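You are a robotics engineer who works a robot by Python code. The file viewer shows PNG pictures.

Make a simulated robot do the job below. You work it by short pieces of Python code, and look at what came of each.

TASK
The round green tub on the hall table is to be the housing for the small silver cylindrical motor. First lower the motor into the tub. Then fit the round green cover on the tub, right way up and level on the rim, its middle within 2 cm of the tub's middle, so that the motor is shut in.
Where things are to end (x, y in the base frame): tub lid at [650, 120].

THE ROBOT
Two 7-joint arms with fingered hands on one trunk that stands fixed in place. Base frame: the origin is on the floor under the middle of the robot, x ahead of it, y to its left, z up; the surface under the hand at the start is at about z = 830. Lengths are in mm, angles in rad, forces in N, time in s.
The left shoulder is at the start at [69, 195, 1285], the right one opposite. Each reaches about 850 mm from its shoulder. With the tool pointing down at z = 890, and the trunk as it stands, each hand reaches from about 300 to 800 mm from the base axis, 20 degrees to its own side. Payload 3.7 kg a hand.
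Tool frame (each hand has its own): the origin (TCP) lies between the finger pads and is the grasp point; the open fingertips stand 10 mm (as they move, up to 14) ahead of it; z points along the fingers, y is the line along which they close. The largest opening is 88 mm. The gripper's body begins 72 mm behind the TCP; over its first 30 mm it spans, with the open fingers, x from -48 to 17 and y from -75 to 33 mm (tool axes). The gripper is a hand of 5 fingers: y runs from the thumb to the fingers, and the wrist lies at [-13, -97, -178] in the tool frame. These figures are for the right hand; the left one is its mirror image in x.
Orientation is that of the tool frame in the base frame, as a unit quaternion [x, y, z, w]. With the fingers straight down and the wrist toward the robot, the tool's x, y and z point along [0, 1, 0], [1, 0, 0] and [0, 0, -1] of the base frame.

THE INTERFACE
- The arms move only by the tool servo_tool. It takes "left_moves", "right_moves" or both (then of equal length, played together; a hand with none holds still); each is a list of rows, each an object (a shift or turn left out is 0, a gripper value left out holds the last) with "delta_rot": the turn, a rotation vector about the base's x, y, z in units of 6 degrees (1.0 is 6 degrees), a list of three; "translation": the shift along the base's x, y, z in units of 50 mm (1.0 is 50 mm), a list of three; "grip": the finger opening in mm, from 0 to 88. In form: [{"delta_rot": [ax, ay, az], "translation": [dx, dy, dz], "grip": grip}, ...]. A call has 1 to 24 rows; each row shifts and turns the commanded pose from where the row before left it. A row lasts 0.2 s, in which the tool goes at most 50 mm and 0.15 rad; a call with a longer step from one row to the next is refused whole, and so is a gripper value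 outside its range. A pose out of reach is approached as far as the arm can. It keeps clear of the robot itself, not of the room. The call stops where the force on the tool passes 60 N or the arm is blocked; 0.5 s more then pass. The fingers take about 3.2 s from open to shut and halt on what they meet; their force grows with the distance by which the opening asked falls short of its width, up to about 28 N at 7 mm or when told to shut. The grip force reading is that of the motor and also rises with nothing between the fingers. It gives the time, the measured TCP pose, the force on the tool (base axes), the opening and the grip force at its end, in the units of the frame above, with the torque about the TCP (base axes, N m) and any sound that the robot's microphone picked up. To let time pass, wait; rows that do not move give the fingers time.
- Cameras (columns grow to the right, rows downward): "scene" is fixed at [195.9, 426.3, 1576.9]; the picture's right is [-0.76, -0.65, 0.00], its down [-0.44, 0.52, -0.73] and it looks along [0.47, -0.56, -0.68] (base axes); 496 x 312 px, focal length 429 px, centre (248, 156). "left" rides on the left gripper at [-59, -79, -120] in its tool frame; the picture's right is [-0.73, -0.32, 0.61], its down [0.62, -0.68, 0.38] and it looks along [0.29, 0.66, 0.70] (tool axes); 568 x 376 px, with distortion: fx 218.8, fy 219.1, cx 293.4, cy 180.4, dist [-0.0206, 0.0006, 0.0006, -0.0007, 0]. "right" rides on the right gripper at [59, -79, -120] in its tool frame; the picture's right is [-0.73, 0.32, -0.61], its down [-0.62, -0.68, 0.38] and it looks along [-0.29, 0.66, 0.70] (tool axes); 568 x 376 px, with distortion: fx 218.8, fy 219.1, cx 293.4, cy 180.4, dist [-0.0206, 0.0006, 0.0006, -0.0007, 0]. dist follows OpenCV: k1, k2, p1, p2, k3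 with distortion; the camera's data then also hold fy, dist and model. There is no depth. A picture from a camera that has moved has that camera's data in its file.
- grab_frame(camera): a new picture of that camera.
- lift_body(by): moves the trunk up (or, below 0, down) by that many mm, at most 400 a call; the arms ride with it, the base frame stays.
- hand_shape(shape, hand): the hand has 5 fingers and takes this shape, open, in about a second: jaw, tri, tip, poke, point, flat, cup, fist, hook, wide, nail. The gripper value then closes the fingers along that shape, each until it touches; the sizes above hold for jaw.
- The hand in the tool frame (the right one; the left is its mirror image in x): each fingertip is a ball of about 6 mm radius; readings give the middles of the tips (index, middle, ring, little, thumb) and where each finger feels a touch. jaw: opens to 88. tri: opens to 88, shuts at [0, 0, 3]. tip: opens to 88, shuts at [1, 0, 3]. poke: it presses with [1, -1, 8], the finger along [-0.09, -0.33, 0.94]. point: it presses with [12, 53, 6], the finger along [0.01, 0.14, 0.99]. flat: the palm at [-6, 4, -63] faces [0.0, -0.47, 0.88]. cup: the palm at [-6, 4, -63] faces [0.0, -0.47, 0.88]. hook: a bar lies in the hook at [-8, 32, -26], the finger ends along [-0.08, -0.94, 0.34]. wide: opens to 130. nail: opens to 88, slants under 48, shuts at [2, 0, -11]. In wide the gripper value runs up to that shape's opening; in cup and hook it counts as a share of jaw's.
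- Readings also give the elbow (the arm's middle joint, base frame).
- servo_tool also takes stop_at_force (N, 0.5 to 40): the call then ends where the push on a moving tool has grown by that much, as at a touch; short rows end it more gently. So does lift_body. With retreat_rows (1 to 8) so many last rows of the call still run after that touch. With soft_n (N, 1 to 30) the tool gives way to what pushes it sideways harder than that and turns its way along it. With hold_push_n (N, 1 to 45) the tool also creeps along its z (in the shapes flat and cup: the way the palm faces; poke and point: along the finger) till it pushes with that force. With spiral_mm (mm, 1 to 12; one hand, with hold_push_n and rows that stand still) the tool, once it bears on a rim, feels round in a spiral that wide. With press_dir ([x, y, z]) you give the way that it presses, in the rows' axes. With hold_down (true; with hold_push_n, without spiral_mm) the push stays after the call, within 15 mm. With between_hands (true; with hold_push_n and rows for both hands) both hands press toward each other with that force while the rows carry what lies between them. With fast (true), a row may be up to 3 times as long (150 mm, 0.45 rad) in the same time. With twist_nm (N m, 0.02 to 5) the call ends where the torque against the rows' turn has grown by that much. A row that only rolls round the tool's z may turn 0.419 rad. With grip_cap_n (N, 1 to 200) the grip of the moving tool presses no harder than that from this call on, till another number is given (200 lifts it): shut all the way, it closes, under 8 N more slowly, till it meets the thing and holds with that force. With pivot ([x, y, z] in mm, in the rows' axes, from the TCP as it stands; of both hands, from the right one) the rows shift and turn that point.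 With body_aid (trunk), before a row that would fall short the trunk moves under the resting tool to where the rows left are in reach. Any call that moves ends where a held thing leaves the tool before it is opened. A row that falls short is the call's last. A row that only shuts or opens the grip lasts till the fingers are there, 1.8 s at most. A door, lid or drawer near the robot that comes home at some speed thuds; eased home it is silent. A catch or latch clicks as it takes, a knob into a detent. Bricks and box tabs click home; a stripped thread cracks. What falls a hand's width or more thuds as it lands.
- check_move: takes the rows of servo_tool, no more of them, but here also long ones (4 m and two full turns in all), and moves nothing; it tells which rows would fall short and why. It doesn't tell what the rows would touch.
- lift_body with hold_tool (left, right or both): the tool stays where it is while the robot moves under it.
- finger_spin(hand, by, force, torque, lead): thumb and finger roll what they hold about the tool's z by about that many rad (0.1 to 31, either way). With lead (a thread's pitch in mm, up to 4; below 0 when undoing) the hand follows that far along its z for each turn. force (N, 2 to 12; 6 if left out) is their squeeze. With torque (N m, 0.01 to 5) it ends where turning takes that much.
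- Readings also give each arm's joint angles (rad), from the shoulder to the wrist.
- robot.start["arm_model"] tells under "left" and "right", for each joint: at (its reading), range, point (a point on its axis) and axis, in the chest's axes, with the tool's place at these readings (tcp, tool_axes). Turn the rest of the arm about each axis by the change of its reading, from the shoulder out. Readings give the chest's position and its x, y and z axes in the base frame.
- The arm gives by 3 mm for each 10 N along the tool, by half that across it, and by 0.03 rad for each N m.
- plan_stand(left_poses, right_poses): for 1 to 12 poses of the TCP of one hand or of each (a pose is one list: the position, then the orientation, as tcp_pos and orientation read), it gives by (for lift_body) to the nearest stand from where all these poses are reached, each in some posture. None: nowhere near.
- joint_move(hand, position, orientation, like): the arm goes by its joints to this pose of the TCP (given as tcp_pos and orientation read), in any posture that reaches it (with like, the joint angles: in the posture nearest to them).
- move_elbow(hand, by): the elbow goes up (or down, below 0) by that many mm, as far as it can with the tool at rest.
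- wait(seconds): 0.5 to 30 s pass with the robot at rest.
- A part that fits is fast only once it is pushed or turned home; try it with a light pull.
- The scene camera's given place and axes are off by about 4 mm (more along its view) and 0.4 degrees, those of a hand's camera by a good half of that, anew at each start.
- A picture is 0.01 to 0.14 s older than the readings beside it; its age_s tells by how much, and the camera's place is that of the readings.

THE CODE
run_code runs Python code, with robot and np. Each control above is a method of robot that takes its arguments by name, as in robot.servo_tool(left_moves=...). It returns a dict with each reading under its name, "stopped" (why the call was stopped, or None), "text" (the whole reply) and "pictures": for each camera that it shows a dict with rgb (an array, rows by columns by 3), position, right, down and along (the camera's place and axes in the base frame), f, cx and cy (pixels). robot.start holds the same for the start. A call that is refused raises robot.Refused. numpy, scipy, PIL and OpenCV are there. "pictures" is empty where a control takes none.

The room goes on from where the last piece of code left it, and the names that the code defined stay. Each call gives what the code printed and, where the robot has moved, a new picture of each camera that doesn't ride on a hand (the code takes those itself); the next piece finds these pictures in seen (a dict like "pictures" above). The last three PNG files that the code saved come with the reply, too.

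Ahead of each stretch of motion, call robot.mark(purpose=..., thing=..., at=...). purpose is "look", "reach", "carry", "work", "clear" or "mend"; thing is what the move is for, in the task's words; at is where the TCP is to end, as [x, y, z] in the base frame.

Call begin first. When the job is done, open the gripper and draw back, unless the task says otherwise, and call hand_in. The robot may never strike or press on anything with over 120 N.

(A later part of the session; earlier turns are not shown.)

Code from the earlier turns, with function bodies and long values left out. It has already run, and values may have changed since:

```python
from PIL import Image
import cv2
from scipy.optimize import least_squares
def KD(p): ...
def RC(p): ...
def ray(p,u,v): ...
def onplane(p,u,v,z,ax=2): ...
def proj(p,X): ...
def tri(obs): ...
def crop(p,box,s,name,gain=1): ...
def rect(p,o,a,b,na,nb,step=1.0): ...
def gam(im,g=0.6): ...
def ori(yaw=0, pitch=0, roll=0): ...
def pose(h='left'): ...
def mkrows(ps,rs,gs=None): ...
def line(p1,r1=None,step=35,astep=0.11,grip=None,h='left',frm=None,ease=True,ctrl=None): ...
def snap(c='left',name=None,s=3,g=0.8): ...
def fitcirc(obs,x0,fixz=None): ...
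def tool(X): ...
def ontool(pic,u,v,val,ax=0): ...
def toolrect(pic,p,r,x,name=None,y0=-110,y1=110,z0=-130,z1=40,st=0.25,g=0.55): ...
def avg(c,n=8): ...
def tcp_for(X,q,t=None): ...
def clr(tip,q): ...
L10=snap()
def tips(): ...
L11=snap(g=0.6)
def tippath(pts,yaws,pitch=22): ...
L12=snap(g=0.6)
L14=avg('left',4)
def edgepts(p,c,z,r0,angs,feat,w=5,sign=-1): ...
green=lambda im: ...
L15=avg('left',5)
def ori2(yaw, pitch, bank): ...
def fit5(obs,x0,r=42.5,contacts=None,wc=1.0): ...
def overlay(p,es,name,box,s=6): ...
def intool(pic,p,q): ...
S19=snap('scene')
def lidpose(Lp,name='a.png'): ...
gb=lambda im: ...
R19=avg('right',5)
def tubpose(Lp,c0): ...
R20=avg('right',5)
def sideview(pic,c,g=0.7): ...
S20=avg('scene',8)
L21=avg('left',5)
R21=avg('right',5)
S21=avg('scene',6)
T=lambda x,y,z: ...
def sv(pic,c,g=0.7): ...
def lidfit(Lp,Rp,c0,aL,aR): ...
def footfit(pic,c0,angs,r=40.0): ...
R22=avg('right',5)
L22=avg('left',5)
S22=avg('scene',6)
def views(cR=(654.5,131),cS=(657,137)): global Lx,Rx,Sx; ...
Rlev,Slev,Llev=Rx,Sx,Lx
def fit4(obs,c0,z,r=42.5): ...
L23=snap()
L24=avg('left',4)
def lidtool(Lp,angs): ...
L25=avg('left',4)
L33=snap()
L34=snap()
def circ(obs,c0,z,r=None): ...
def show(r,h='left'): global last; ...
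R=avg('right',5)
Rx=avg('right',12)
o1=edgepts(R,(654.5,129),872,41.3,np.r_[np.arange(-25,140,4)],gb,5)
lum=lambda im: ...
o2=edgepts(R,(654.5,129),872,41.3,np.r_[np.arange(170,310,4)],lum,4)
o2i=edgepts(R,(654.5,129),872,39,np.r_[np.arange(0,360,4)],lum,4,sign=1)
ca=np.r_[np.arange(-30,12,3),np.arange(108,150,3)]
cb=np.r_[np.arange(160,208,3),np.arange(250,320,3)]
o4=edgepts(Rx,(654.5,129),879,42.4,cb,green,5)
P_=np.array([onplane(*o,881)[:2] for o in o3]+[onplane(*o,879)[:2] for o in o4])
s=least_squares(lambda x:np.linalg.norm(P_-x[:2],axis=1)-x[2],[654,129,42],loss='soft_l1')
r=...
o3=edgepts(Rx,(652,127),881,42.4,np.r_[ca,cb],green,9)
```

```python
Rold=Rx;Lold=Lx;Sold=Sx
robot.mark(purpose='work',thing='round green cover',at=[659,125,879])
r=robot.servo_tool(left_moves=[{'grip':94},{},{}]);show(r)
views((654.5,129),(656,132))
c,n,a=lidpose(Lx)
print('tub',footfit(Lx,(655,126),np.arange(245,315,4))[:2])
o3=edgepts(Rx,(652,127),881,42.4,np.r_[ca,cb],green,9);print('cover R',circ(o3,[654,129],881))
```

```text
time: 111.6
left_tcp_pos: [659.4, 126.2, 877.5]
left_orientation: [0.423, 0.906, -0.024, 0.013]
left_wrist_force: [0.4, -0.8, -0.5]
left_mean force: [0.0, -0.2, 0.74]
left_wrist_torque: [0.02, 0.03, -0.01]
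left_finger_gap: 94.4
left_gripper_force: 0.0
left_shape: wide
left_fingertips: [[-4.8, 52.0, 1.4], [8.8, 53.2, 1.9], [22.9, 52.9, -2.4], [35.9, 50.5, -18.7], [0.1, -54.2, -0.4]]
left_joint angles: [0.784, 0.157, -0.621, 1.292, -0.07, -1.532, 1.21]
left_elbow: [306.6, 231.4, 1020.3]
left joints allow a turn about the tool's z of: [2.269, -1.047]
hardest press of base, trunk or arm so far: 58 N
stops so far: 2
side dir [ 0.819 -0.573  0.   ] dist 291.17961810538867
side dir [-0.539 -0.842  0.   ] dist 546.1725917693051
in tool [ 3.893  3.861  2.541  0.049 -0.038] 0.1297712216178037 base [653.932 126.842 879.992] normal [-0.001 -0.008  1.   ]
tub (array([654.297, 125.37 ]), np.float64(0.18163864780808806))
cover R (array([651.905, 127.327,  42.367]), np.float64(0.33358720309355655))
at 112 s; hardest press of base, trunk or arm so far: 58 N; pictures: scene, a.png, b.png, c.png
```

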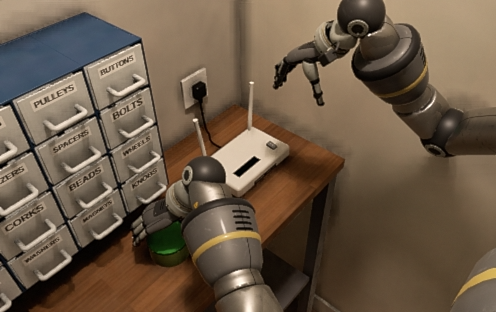

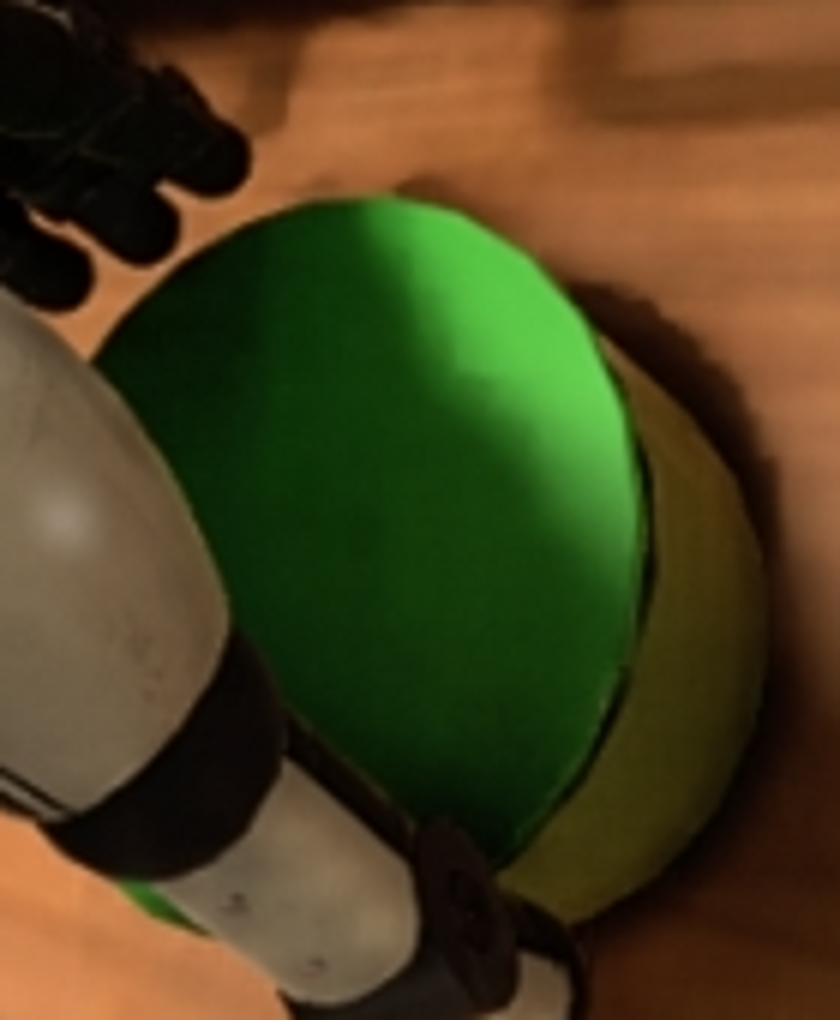

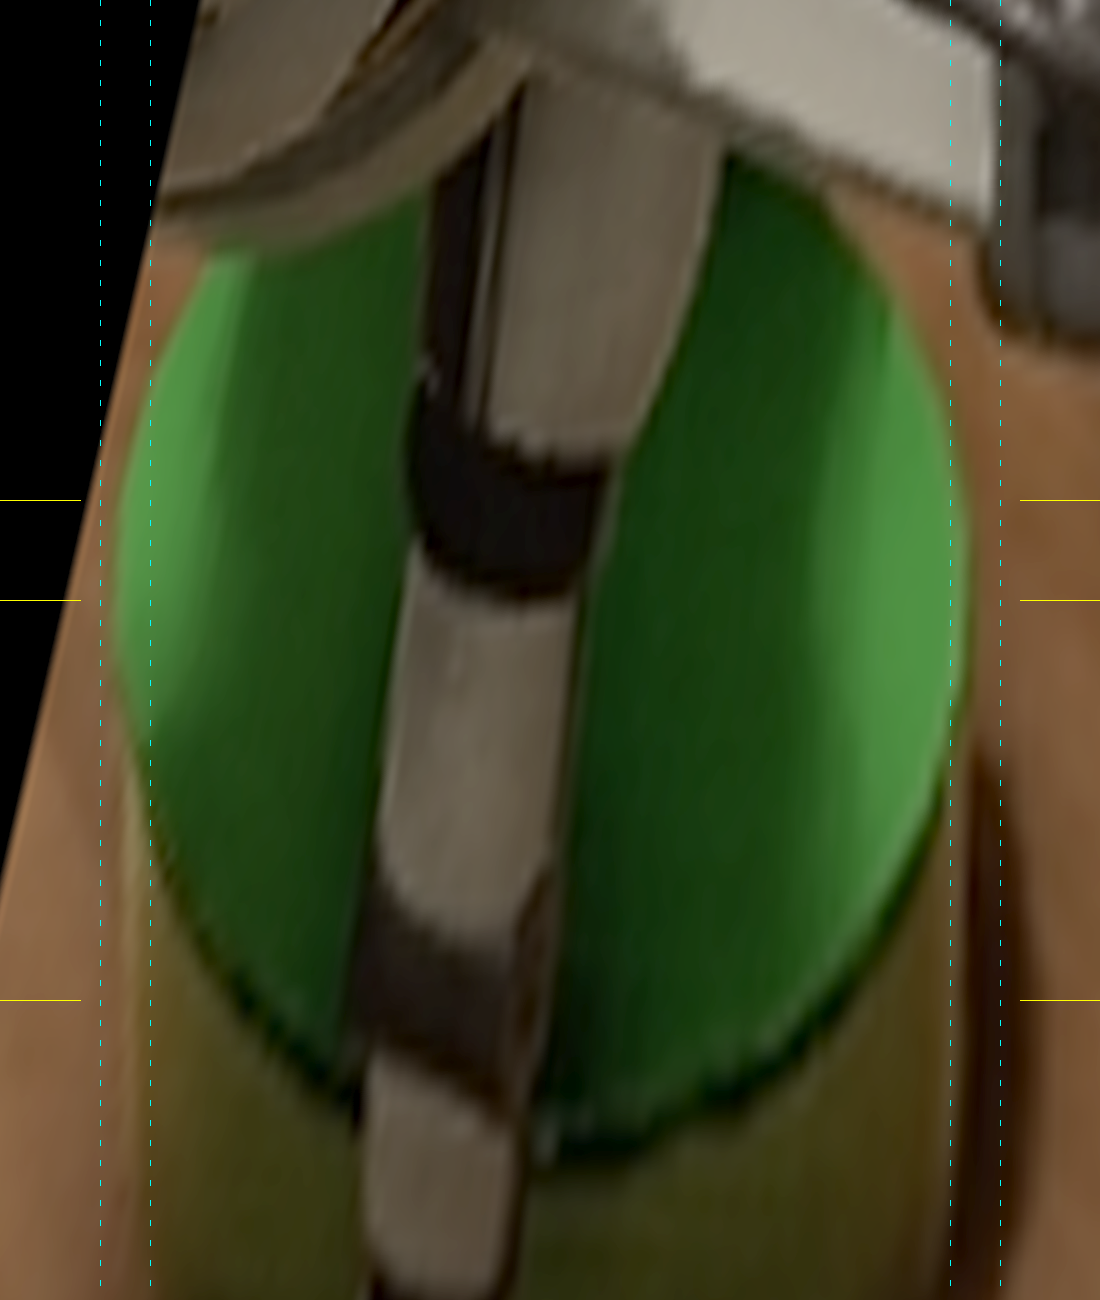

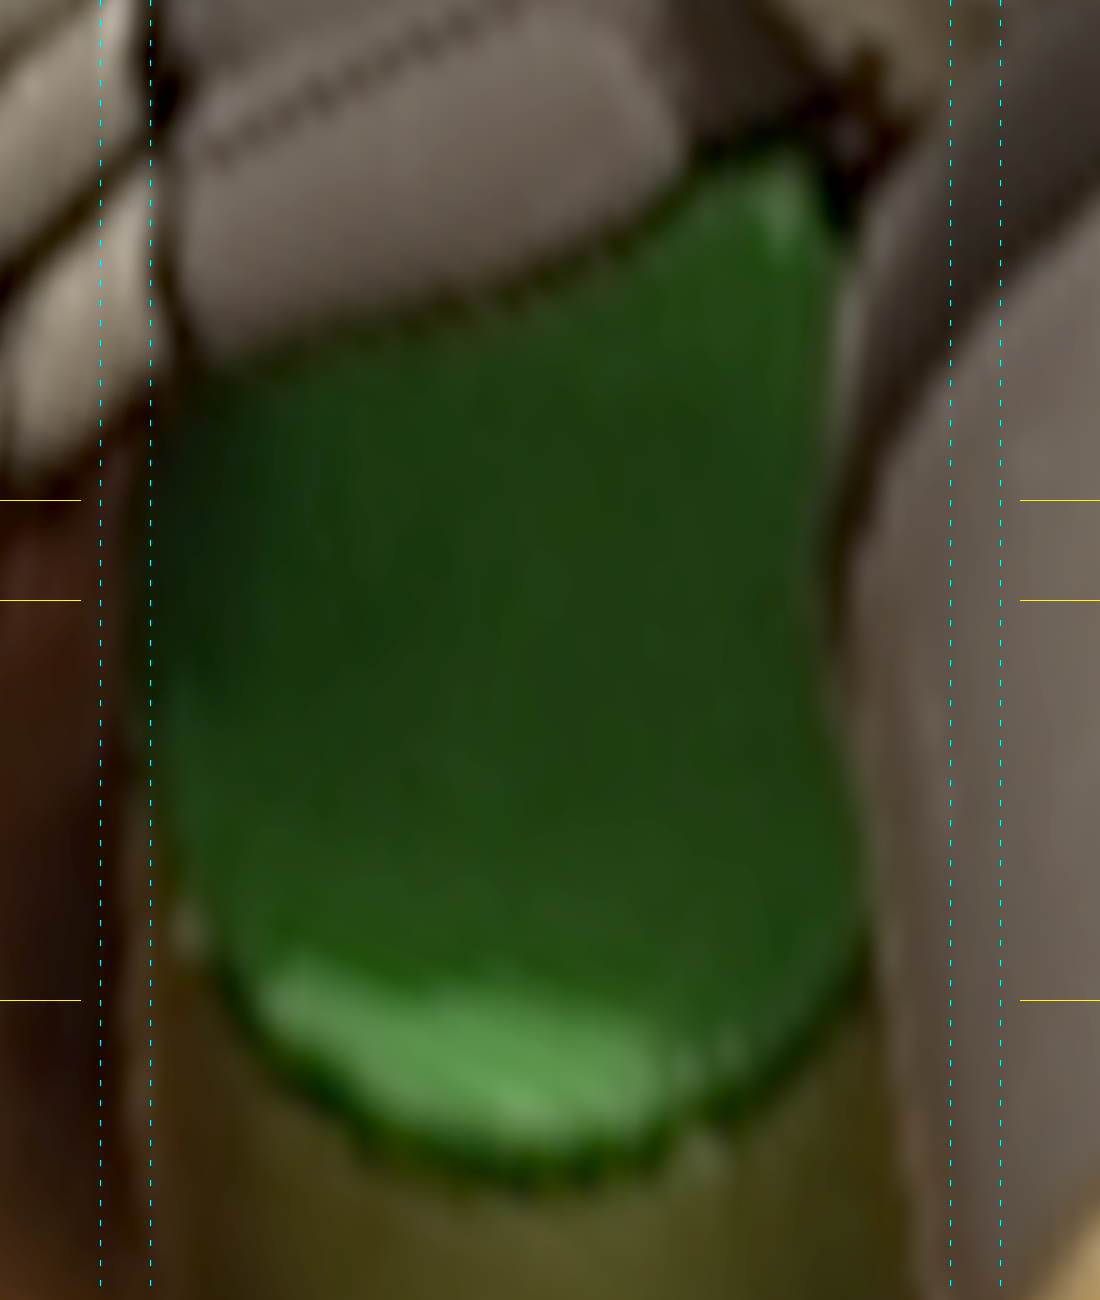

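```python
for k,v in list(globals().items()):
    if isinstance(v,dict) and 'rgb' in v and 'position' in v:
        print(k,np.array(v['rgb']).shape,np.array(v['position']).round(0),np.array(v['along']).round(2))
import os;print(os.listdir('.'))
```

```text
S (312, 496, 3) [ 196.  426. 1577.] [ 0.47 -0.56 -0.68]
L (376, 568, 3) [562. 136. 964.] [ 0.47  0.52 -0.71]
R (376, 568, 3) [ 488. -110. 1227.] [ 0.65 -0.28 -0.71]
L1 (376, 568, 3) [ 466.  209. 1107.] [ 0.66  0.26 -0.7 ]
S1 (312, 496, 3) [ 196.  426. 1577.] [ 0.47 -0.56 -0.68]
L2 (376, 568, 3) [ 546.  -44. 1009.] [ 0.72  0.05 -0.69]
S2 (312, 496, 3) [ 196.  426. 1577.] [ 0.47 -0.56 -0.68]
R2 (376, 568, 3) [ 484. -143. 1273.] [ 0.66 -0.29 -0.7 ]
L2b (376, 568, 3) [ 546.  -44. 1009.] [ 0.72  0.05 -0.69]
L3 (376, 568, 3) [492. -19. 966.] [ 0.72  0.05 -0.7 ]
L3b (376, 568, 3) [492. -19. 966.] [ 0.72  0.05 -0.7 ]
R3 (376, 568, 3) [ 484. -143. 1272.] [ 0.66 -0.29 -0.7 ]
L4 (376, 568, 3) [481. -18. 968.] [ 0.71  0.05 -0.7 ]
L5 (376, 568, 3) [ 569.   46. 1021.] [ 0.61  0.38 -0.7 ]
R5 (376, 568, 3) [ 484. -142. 1273.] [ 0.66 -0.29 -0.7 ]
L6 (376, 568, 3) [570.  43. 971.] [ 0.61  0.38 -0.7 ]
R6 (376, 568, 3) [ 484. -143. 1273.] [ 0.66 -0.29 -0.7 ]
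L7 (376, 568, 3) [570.  44. 983.] [ 0.61  0.38 -0.69]
R7 (376, 568, 3) [ 484. -143. 1273.] [ 0.66 -0.29 -0.7 ]
L8 (376, 568, 3) [475. 252. 964.] [ 0.88 -0.1  -0.46]
R8 (376, 568, 3) [ 484. -143. 1273.] [ 0.66 -0.29 -0.7 ]
S8 (312, 496, 3) [ 196.  426. 1577.] [ 0.47 -0.56 -0.68]
S9 (312, 496, 3) [ 196.  426. 1577.] [ 0.47 -0.56 -0.68]
L9 (376, 568, 3) [475. 250. 934.] [ 0.88 -0.1  -0.46]
R9 (376, 568, 3) [ 488. -108. 1226.] [ 0.64 -0.28 -0.71]
L10 (376, 568, 3) [543. 222. 888.] [ 0.9  -0.17 -0.4 ]
L11 (376, 568, 3) [603. 191. 876.] [ 0.9  -0.17 -0.39]
R11 (376, 568, 3) [ 488. -108. 1226.] [ 0.64 -0.28 -0.71]
L12 (376, 568, 3) [551. 217. 876.] [ 0.9  -0.17 -0.39]
R12 (376, 568, 3) [ 488. -109. 1226.] [ 0.64 -0.28 -0.71]
S12 (312, 496, 3) [ 196.  426. 1577.] [ 0.47 -0.56 -0.68]
R13 (376, 568, 3) [ 488. -109. 1226.] [ 0.64 -0.28 -0.71]
S13 (312, 496, 3) [ 196.  426. 1577.] [ 0.47 -0.56 -0.68]
S14 (312, 496, 3) [ 196.  426. 1577.] [ 0.47 -0.56 -0.68]
R14 (376, 568, 3) [ 488. -109. 1226.] [ 0.64 -0.28 -0.71]
L14 (376, 568, 3) [393. 230. 888.] [ 0.88  0.03 -0.47]
L15 (376, 568, 3) [543. 130. 988.] [ 0.62  0.43 -0.66]
R15 (376, 568, 3) [ 488. -108. 1226.] [ 0.64 -0.28 -0.71]
L16 (376, 568, 3) [610. 134. 960.] [ 0.6   0.4  -0.69]
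R16 (376, 568, 3) [ 488. -108. 1226.] [ 0.64 -0.28 -0.71]
L17 (376, 568, 3) [612. 136. 962.] [ 0.59  0.39 -0.7 ]
L18 (376, 568, 3) [ 570.  127. 1008.] [ 0.56  0.43 -0.71]
R18 (376, 568, 3) [ 488. -108. 1226.] [ 0.64 -0.28 -0.71]
S18 (312, 496, 3) [ 196.  426. 1577.] [ 0.47 -0.56 -0.68]
T17 (376, 568, 3) [-58.  79. 119.] [ 0.29 -0.66 -0.7 ]
T18 (376, 568, 3) [-58.  79. 119.] [ 0.29 -0.66 -0.7 ]
L19 (376, 568, 3) [ 580.   48. 1015.] [ 0.58  0.37 -0.72]
R19 (376, 568, 3) [ 488. -108. 1226.] [ 0.64 -0.28 -0.71]
S19 (312, 496, 3) [ 196.  426. 1577.] [ 0.47 -0.56 -0.68]
L20 (376, 568, 3) [ 580.   50. 1010.] [ 0.57  0.37 -0.74]
R20 (376, 568, 3) [ 488. -108. 1226.] [ 0.64 -0.28 -0.71]
S20 (312, 496, 3) [ 196.  426. 1577.] [ 0.47 -0.56 -0.68]
L21 (376, 568, 3) [ 581.   48. 1005.] [ 0.56  0.39 -0.73]
R21 (376, 568, 3) [ 488. -108. 1226.] [ 0.64 -0.28 -0.71]
S21 (312, 496, 3) [ 196.  426. 1577.] [ 0.47 -0.56 -0.68]
Lx (376, 568, 3) [ 636.   36. 1004.] [ 0.32  0.61 -0.73]
Rx (376, 568, 3) [ 488. -110. 1227.] [ 0.65 -0.28 -0.71]
Sx (312, 496, 3) [ 196.  426. 1577.] [ 0.47 -0.56 -0.68]
L22 (376, 568, 3) [ 638.   18. 1009.] [ 0.18  0.69 -0.7 ]
R22 (376, 568, 3) [ 488. -108. 1226.] [ 0.64 -0.28 -0.71]
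S22 (312, 496, 3) [ 196.  426. 1577.] [ 0.47 -0.56 -0.68]
Rlev (376, 568, 3) [ 487. -108. 1228.] [ 0.64 -0.28 -0.71]
Slev (312, 496, 3) [ 196.  426. 1577.] [ 0.47 -0.56 -0.68]
Llev (376, 568, 3) [ 654.   30. 1010.] [ 0.19  0.69 -0.7 ]
L23 (376, 568, 3) [ 653.   45. 1028.] [ 0.2   0.6  -0.78]
L24 (376, 568, 3) [ 653.   46. 1011.] [ 0.21  0.6  -0.77]
L25 (376, 568, 3) [ 654.   46. 1014.] [ 0.21  0.6  -0.77]
L26 (376, 568, 3) [ 650.   38. 1023.] [ 0.23  0.65 -0.72]
L27 (376, 568, 3) [559. 141. 979.] [ 0.48  0.5  -0.72]
L28 (376, 568, 3) [559. 142. 967.] [ 0.48  0.5  -0.72]
R28 (376, 568, 3) [ 488. -110. 1227.] [ 0.65 -0.28 -0.71]
L29 (376, 568, 3) [ 592.   71. 1018.] [ 0.55  0.37 -0.75]
R29 (376, 568, 3) [ 488. -110. 1227.] [ 0.65 -0.28 -0.71]
L30 (376, 568, 3) [ 588.   70. 1004.] [ 0.55  0.36 -0.75]
L31 (376, 568, 3) [593.  71. 993.] [ 0.55  0.37 -0.75]
R31 (376, 568, 3) [ 487. -110. 1227.] [ 0.65 -0.28 -0.71]
L32 (376, 568, 3) [592.  71. 990.] [ 0.55  0.37 -0.75]
R32 (376, 568, 3) [ 488. -110. 1227.] [ 0.65 -0.28 -0.71]
L33 (376, 568, 3) [627.  -6. 927.] [ 0.32  0.86 -0.4 ]
R33 (376, 568, 3) [ 488. -110. 1227.] [ 0.65 -0.28 -0.71]
S33 (312, 496, 3) [ 196.  426. 1577.] [ 0.47 -0.56 -0.68]
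L34 (376, 568, 3) [628.  -7. 923.] [ 0.32  0.85 -0.41]
S34 (312, 496, 3) [ 196.  426. 1577.] [ 0.47 -0.56 -0.68]
Rold (376, 568, 3) [ 487. -110. 1227.] [ 0.65 -0.28 -0.71]
Lold (376, 568, 3) [ 636.   36. 1004.] [ 0.32  0.61 -0.73]
Sold (312, 496, 3) [ 196.  426. 1577.] [ 0.47 -0.56 -0.68]
['now.json', '.link', '.new', 'a.png', '.mark', 'c.png', 'scene.png', '.shown', 'printed.txt', 'left.png', 'pics', 'b.png', 'right.png']
at 112 s; hardest press of base, trunk or arm so far: 58 N; pictures: none, as the robot has not moved
```

```python
def side2(pic,c,z1,z0,g=0.5,gain=1,half=60):
    o=np.array(pic['position']);d=np.array([c[0]-o[0],c[1]-o[1],0]);D=np.linalg.norm(d);d/=D;s=np.array([d[1],-d[0],0])
    im=rect(pic,np.array([c[0],c[1],z1])-half*s,s,[0,0,-1],half*20,(z1-z0)*10,0.1)
    im=gam(np.clip(np.array(im,float)*gain,0,255),g).copy()
    for z in range(z0,z1,5):cv2.line(im,(0,(z1-z)*10),(40 if z%10 else 80,(z1-z)*10),(255,255,0),1);cv2.putText(im,str(z),(85,(z1-z)*10+4),0,0.4,(255,255,0))
    for v in range(-50,51,10):cv2.line(im,((v+half)*10,0),((v+half)*10,20),(0,255,255),1)
    print('dist',D,'cam z',o[2]);return im
ims=[gam(np.array(P['rgb']),0.5) for P in (L10,L11,L12,L14)]
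Image.fromarray(np.vstack([np.hstack(ims[:2]),np.hstack(ims[2:])])).resize((1704,1128),Image.BICUBIC).save('a.png')
Image.fromarray(np.vstack([side2(L34,(604,220),865,810),side2(L34,(654,125),900,805)])).save('b.png')
```

```text
dist 228.02456008070712 cam z 922.7
dist 134.41800474638805 cam z 922.7
at 112 s; hardest press of base, trunk or arm so far: 58 N; pictures: a.png, b.png
```

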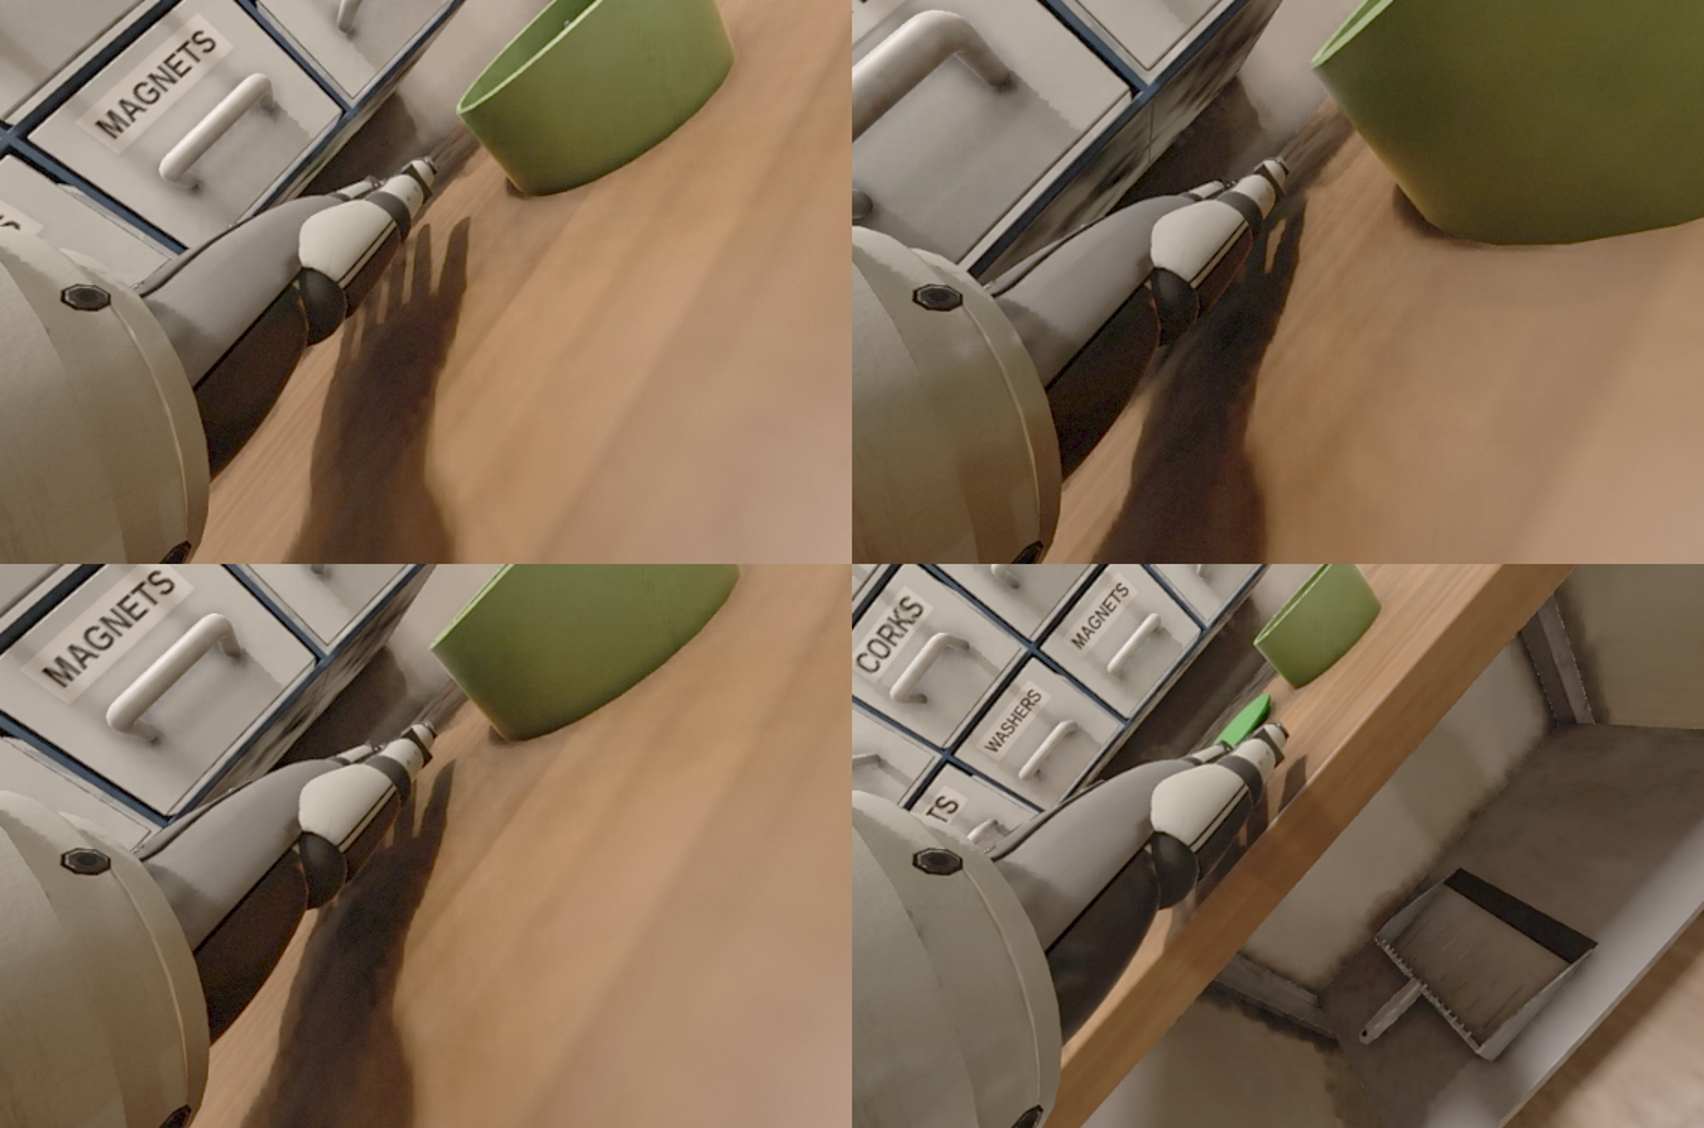

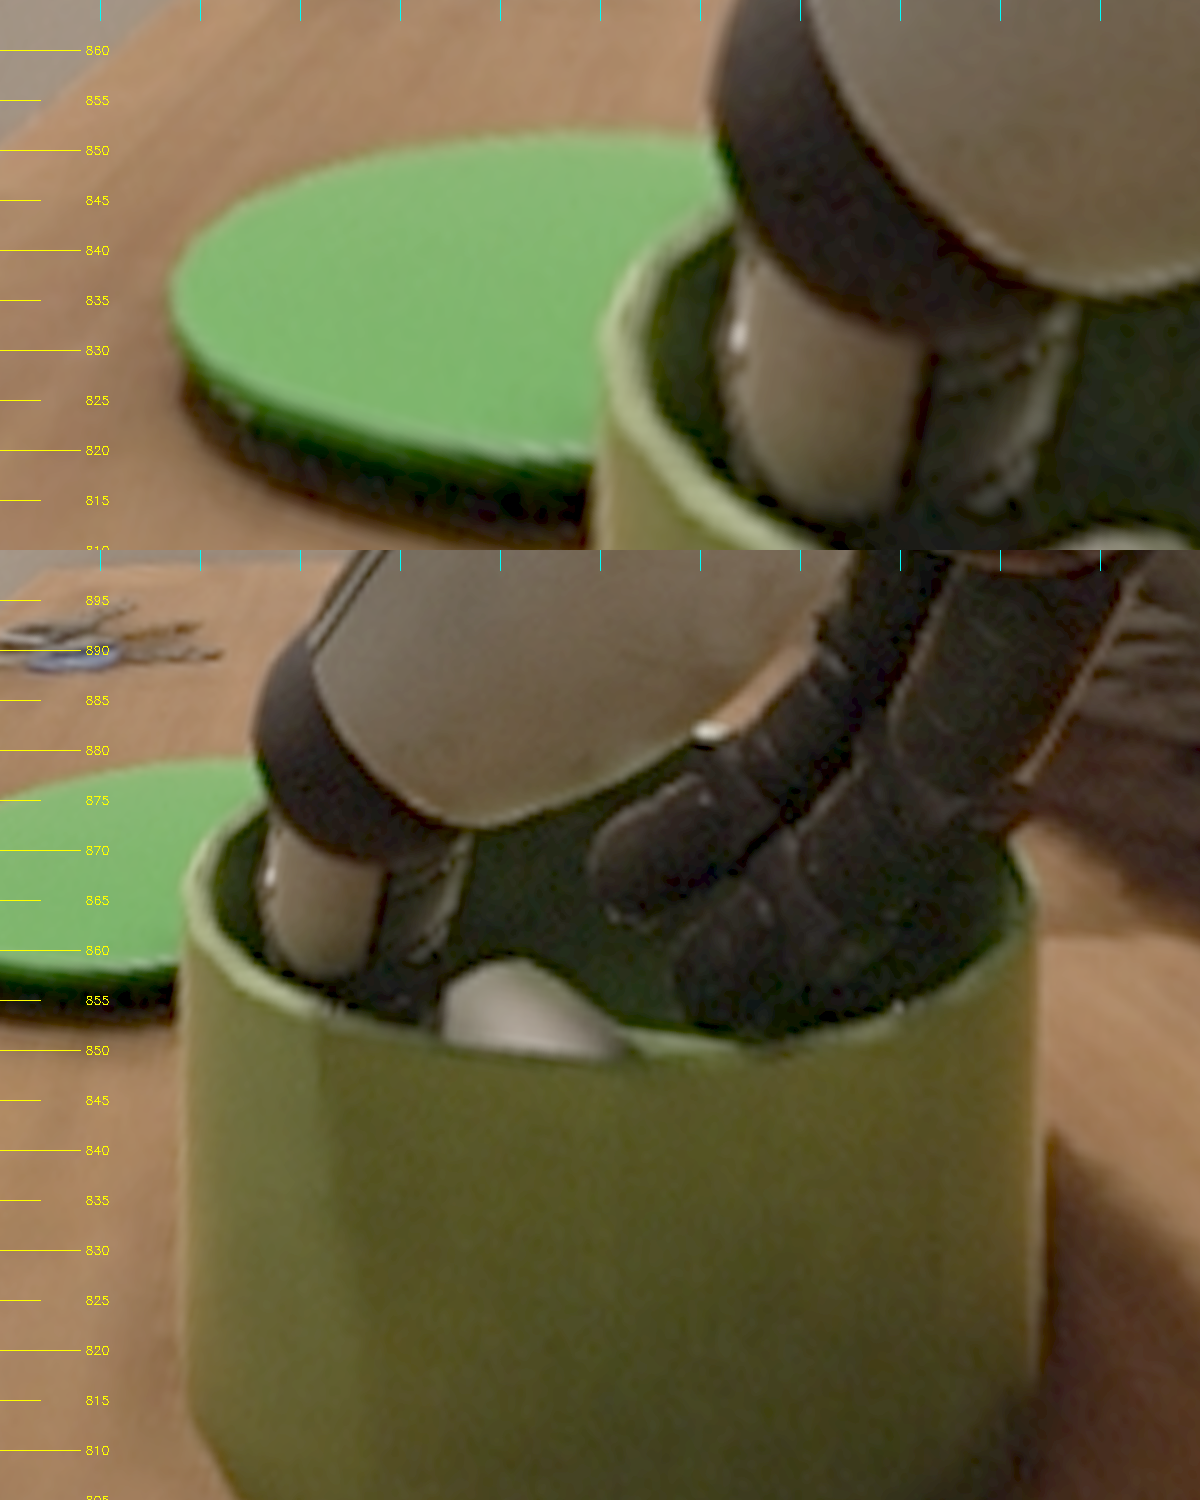

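```python
o=edgepts(L15,(680,215),839,42.4,np.r_[np.arange(0,360,6)],green,25);print(circ(o,[680,215],839))
cc=circ(o,[680,215],839)[0][:2]
Image.fromarray(np.vstack([side2(L14,cc,860,815),side2(L33,(604,220),865,805,g=0.4),side2(L34,(604,220),865,805,g=0.6,gain=4)])).save('a.png')
Image.fromarray(np.vstack([side2(L10,(646,115),890,800),side2(L12,(646,115),890,800)])).save('b.png')
```

```text
(array([679.265, 207.058,  42.409]), np.float64(0.2472452504102454))
dist 287.29854573714107 cam z 887.6
dist 227.60606318813214 cam z 926.6
dist 228.02456008070712 cam z 922.7
dist 148.38362443342598 cam z 888.5
dist 139.36900659759326 cam z 875.7
at 112 s; hardest press of base, trunk or arm so far: 58 N; pictures: a.png, b.png
```

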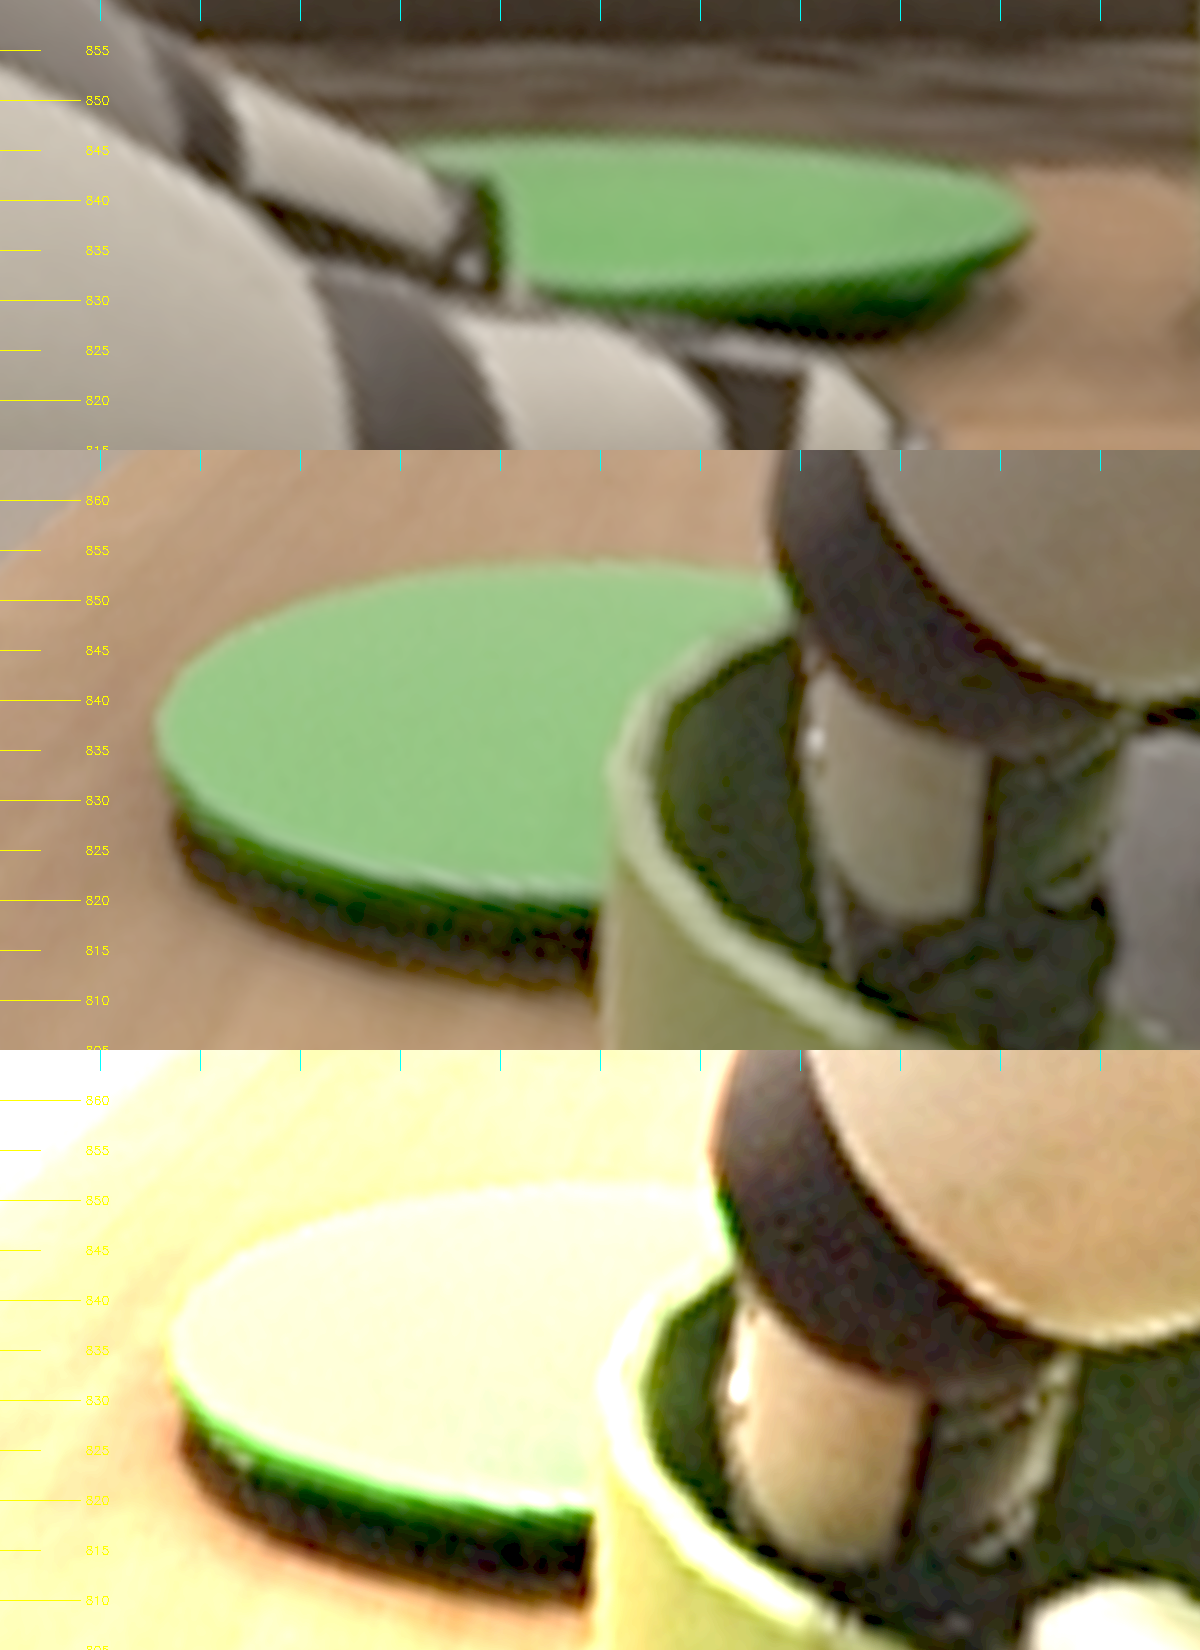

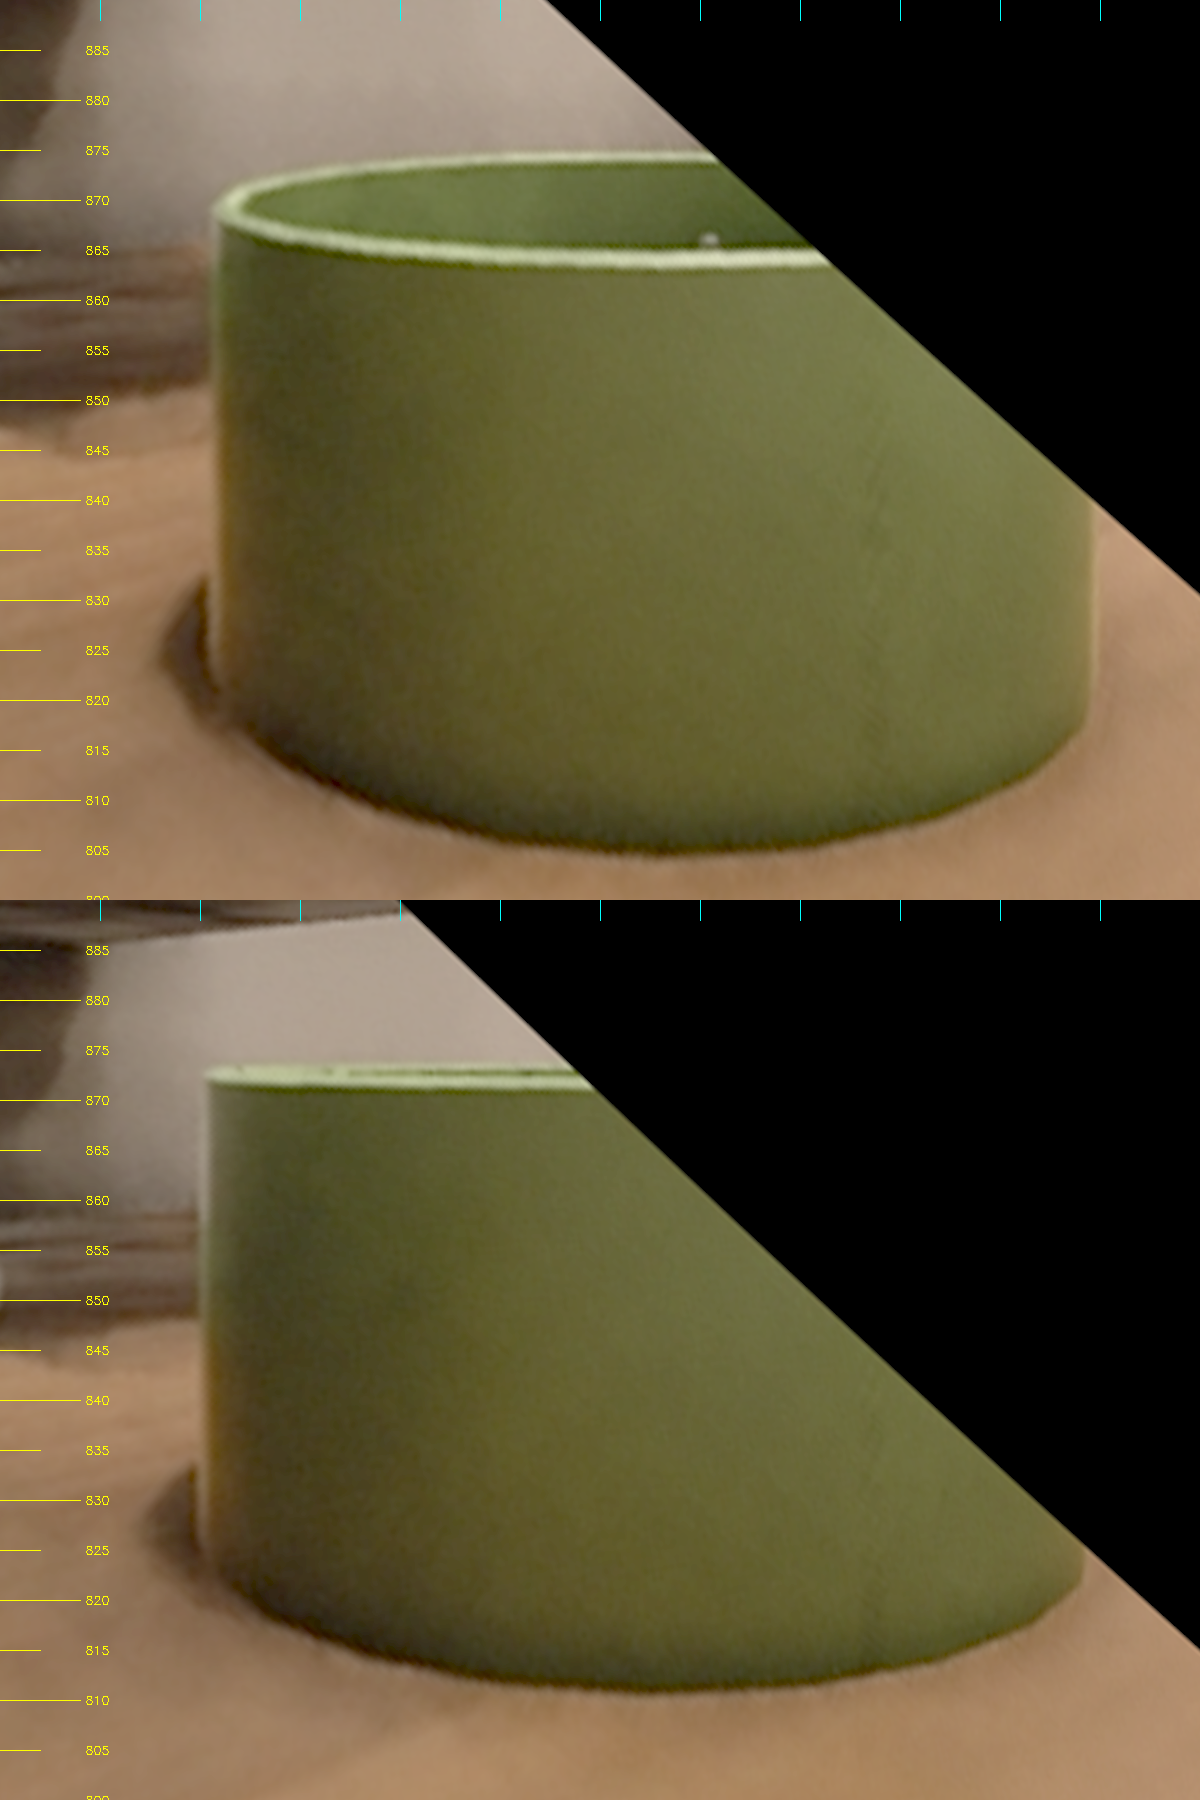

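```python
def cr(P,box,s,g=0.7): 
    im=Image.fromarray(gam(np.array(P['rgb']),g)).crop(box);return np.array(im.resize((im.width*s,im.height*s),Image.BICUBIC))
A=[cr(P,(0,35,115,140),5) for P in (R19,R20,R21,R22,Rlev,Rx)]
Image.fromarray(np.vstack([np.hstack(A[:3]),np.hstack(A[3:])])).save('a.png')
A=[cr(P,(135,205,205,275),8) for P in (S19,S20,S21,S22,Slev,Sx)]
Image.fromarray(np.vstack([np.hstack(A[:3]),np.hstack(A[3:])])).save('b.png')
A=[cr(P,(240,130,410,320),3) for P in (L21,L22,Llev,L23,L24,L25)]
Image.fromarray(np.vstack([np.hstack(A[:3]),np.hstack(A[3:])])).save('c.png')
```

```text
at 112 s; hardest press of base, trunk or arm so far: 58 N; pictures: a.png, b.png, c.png
```

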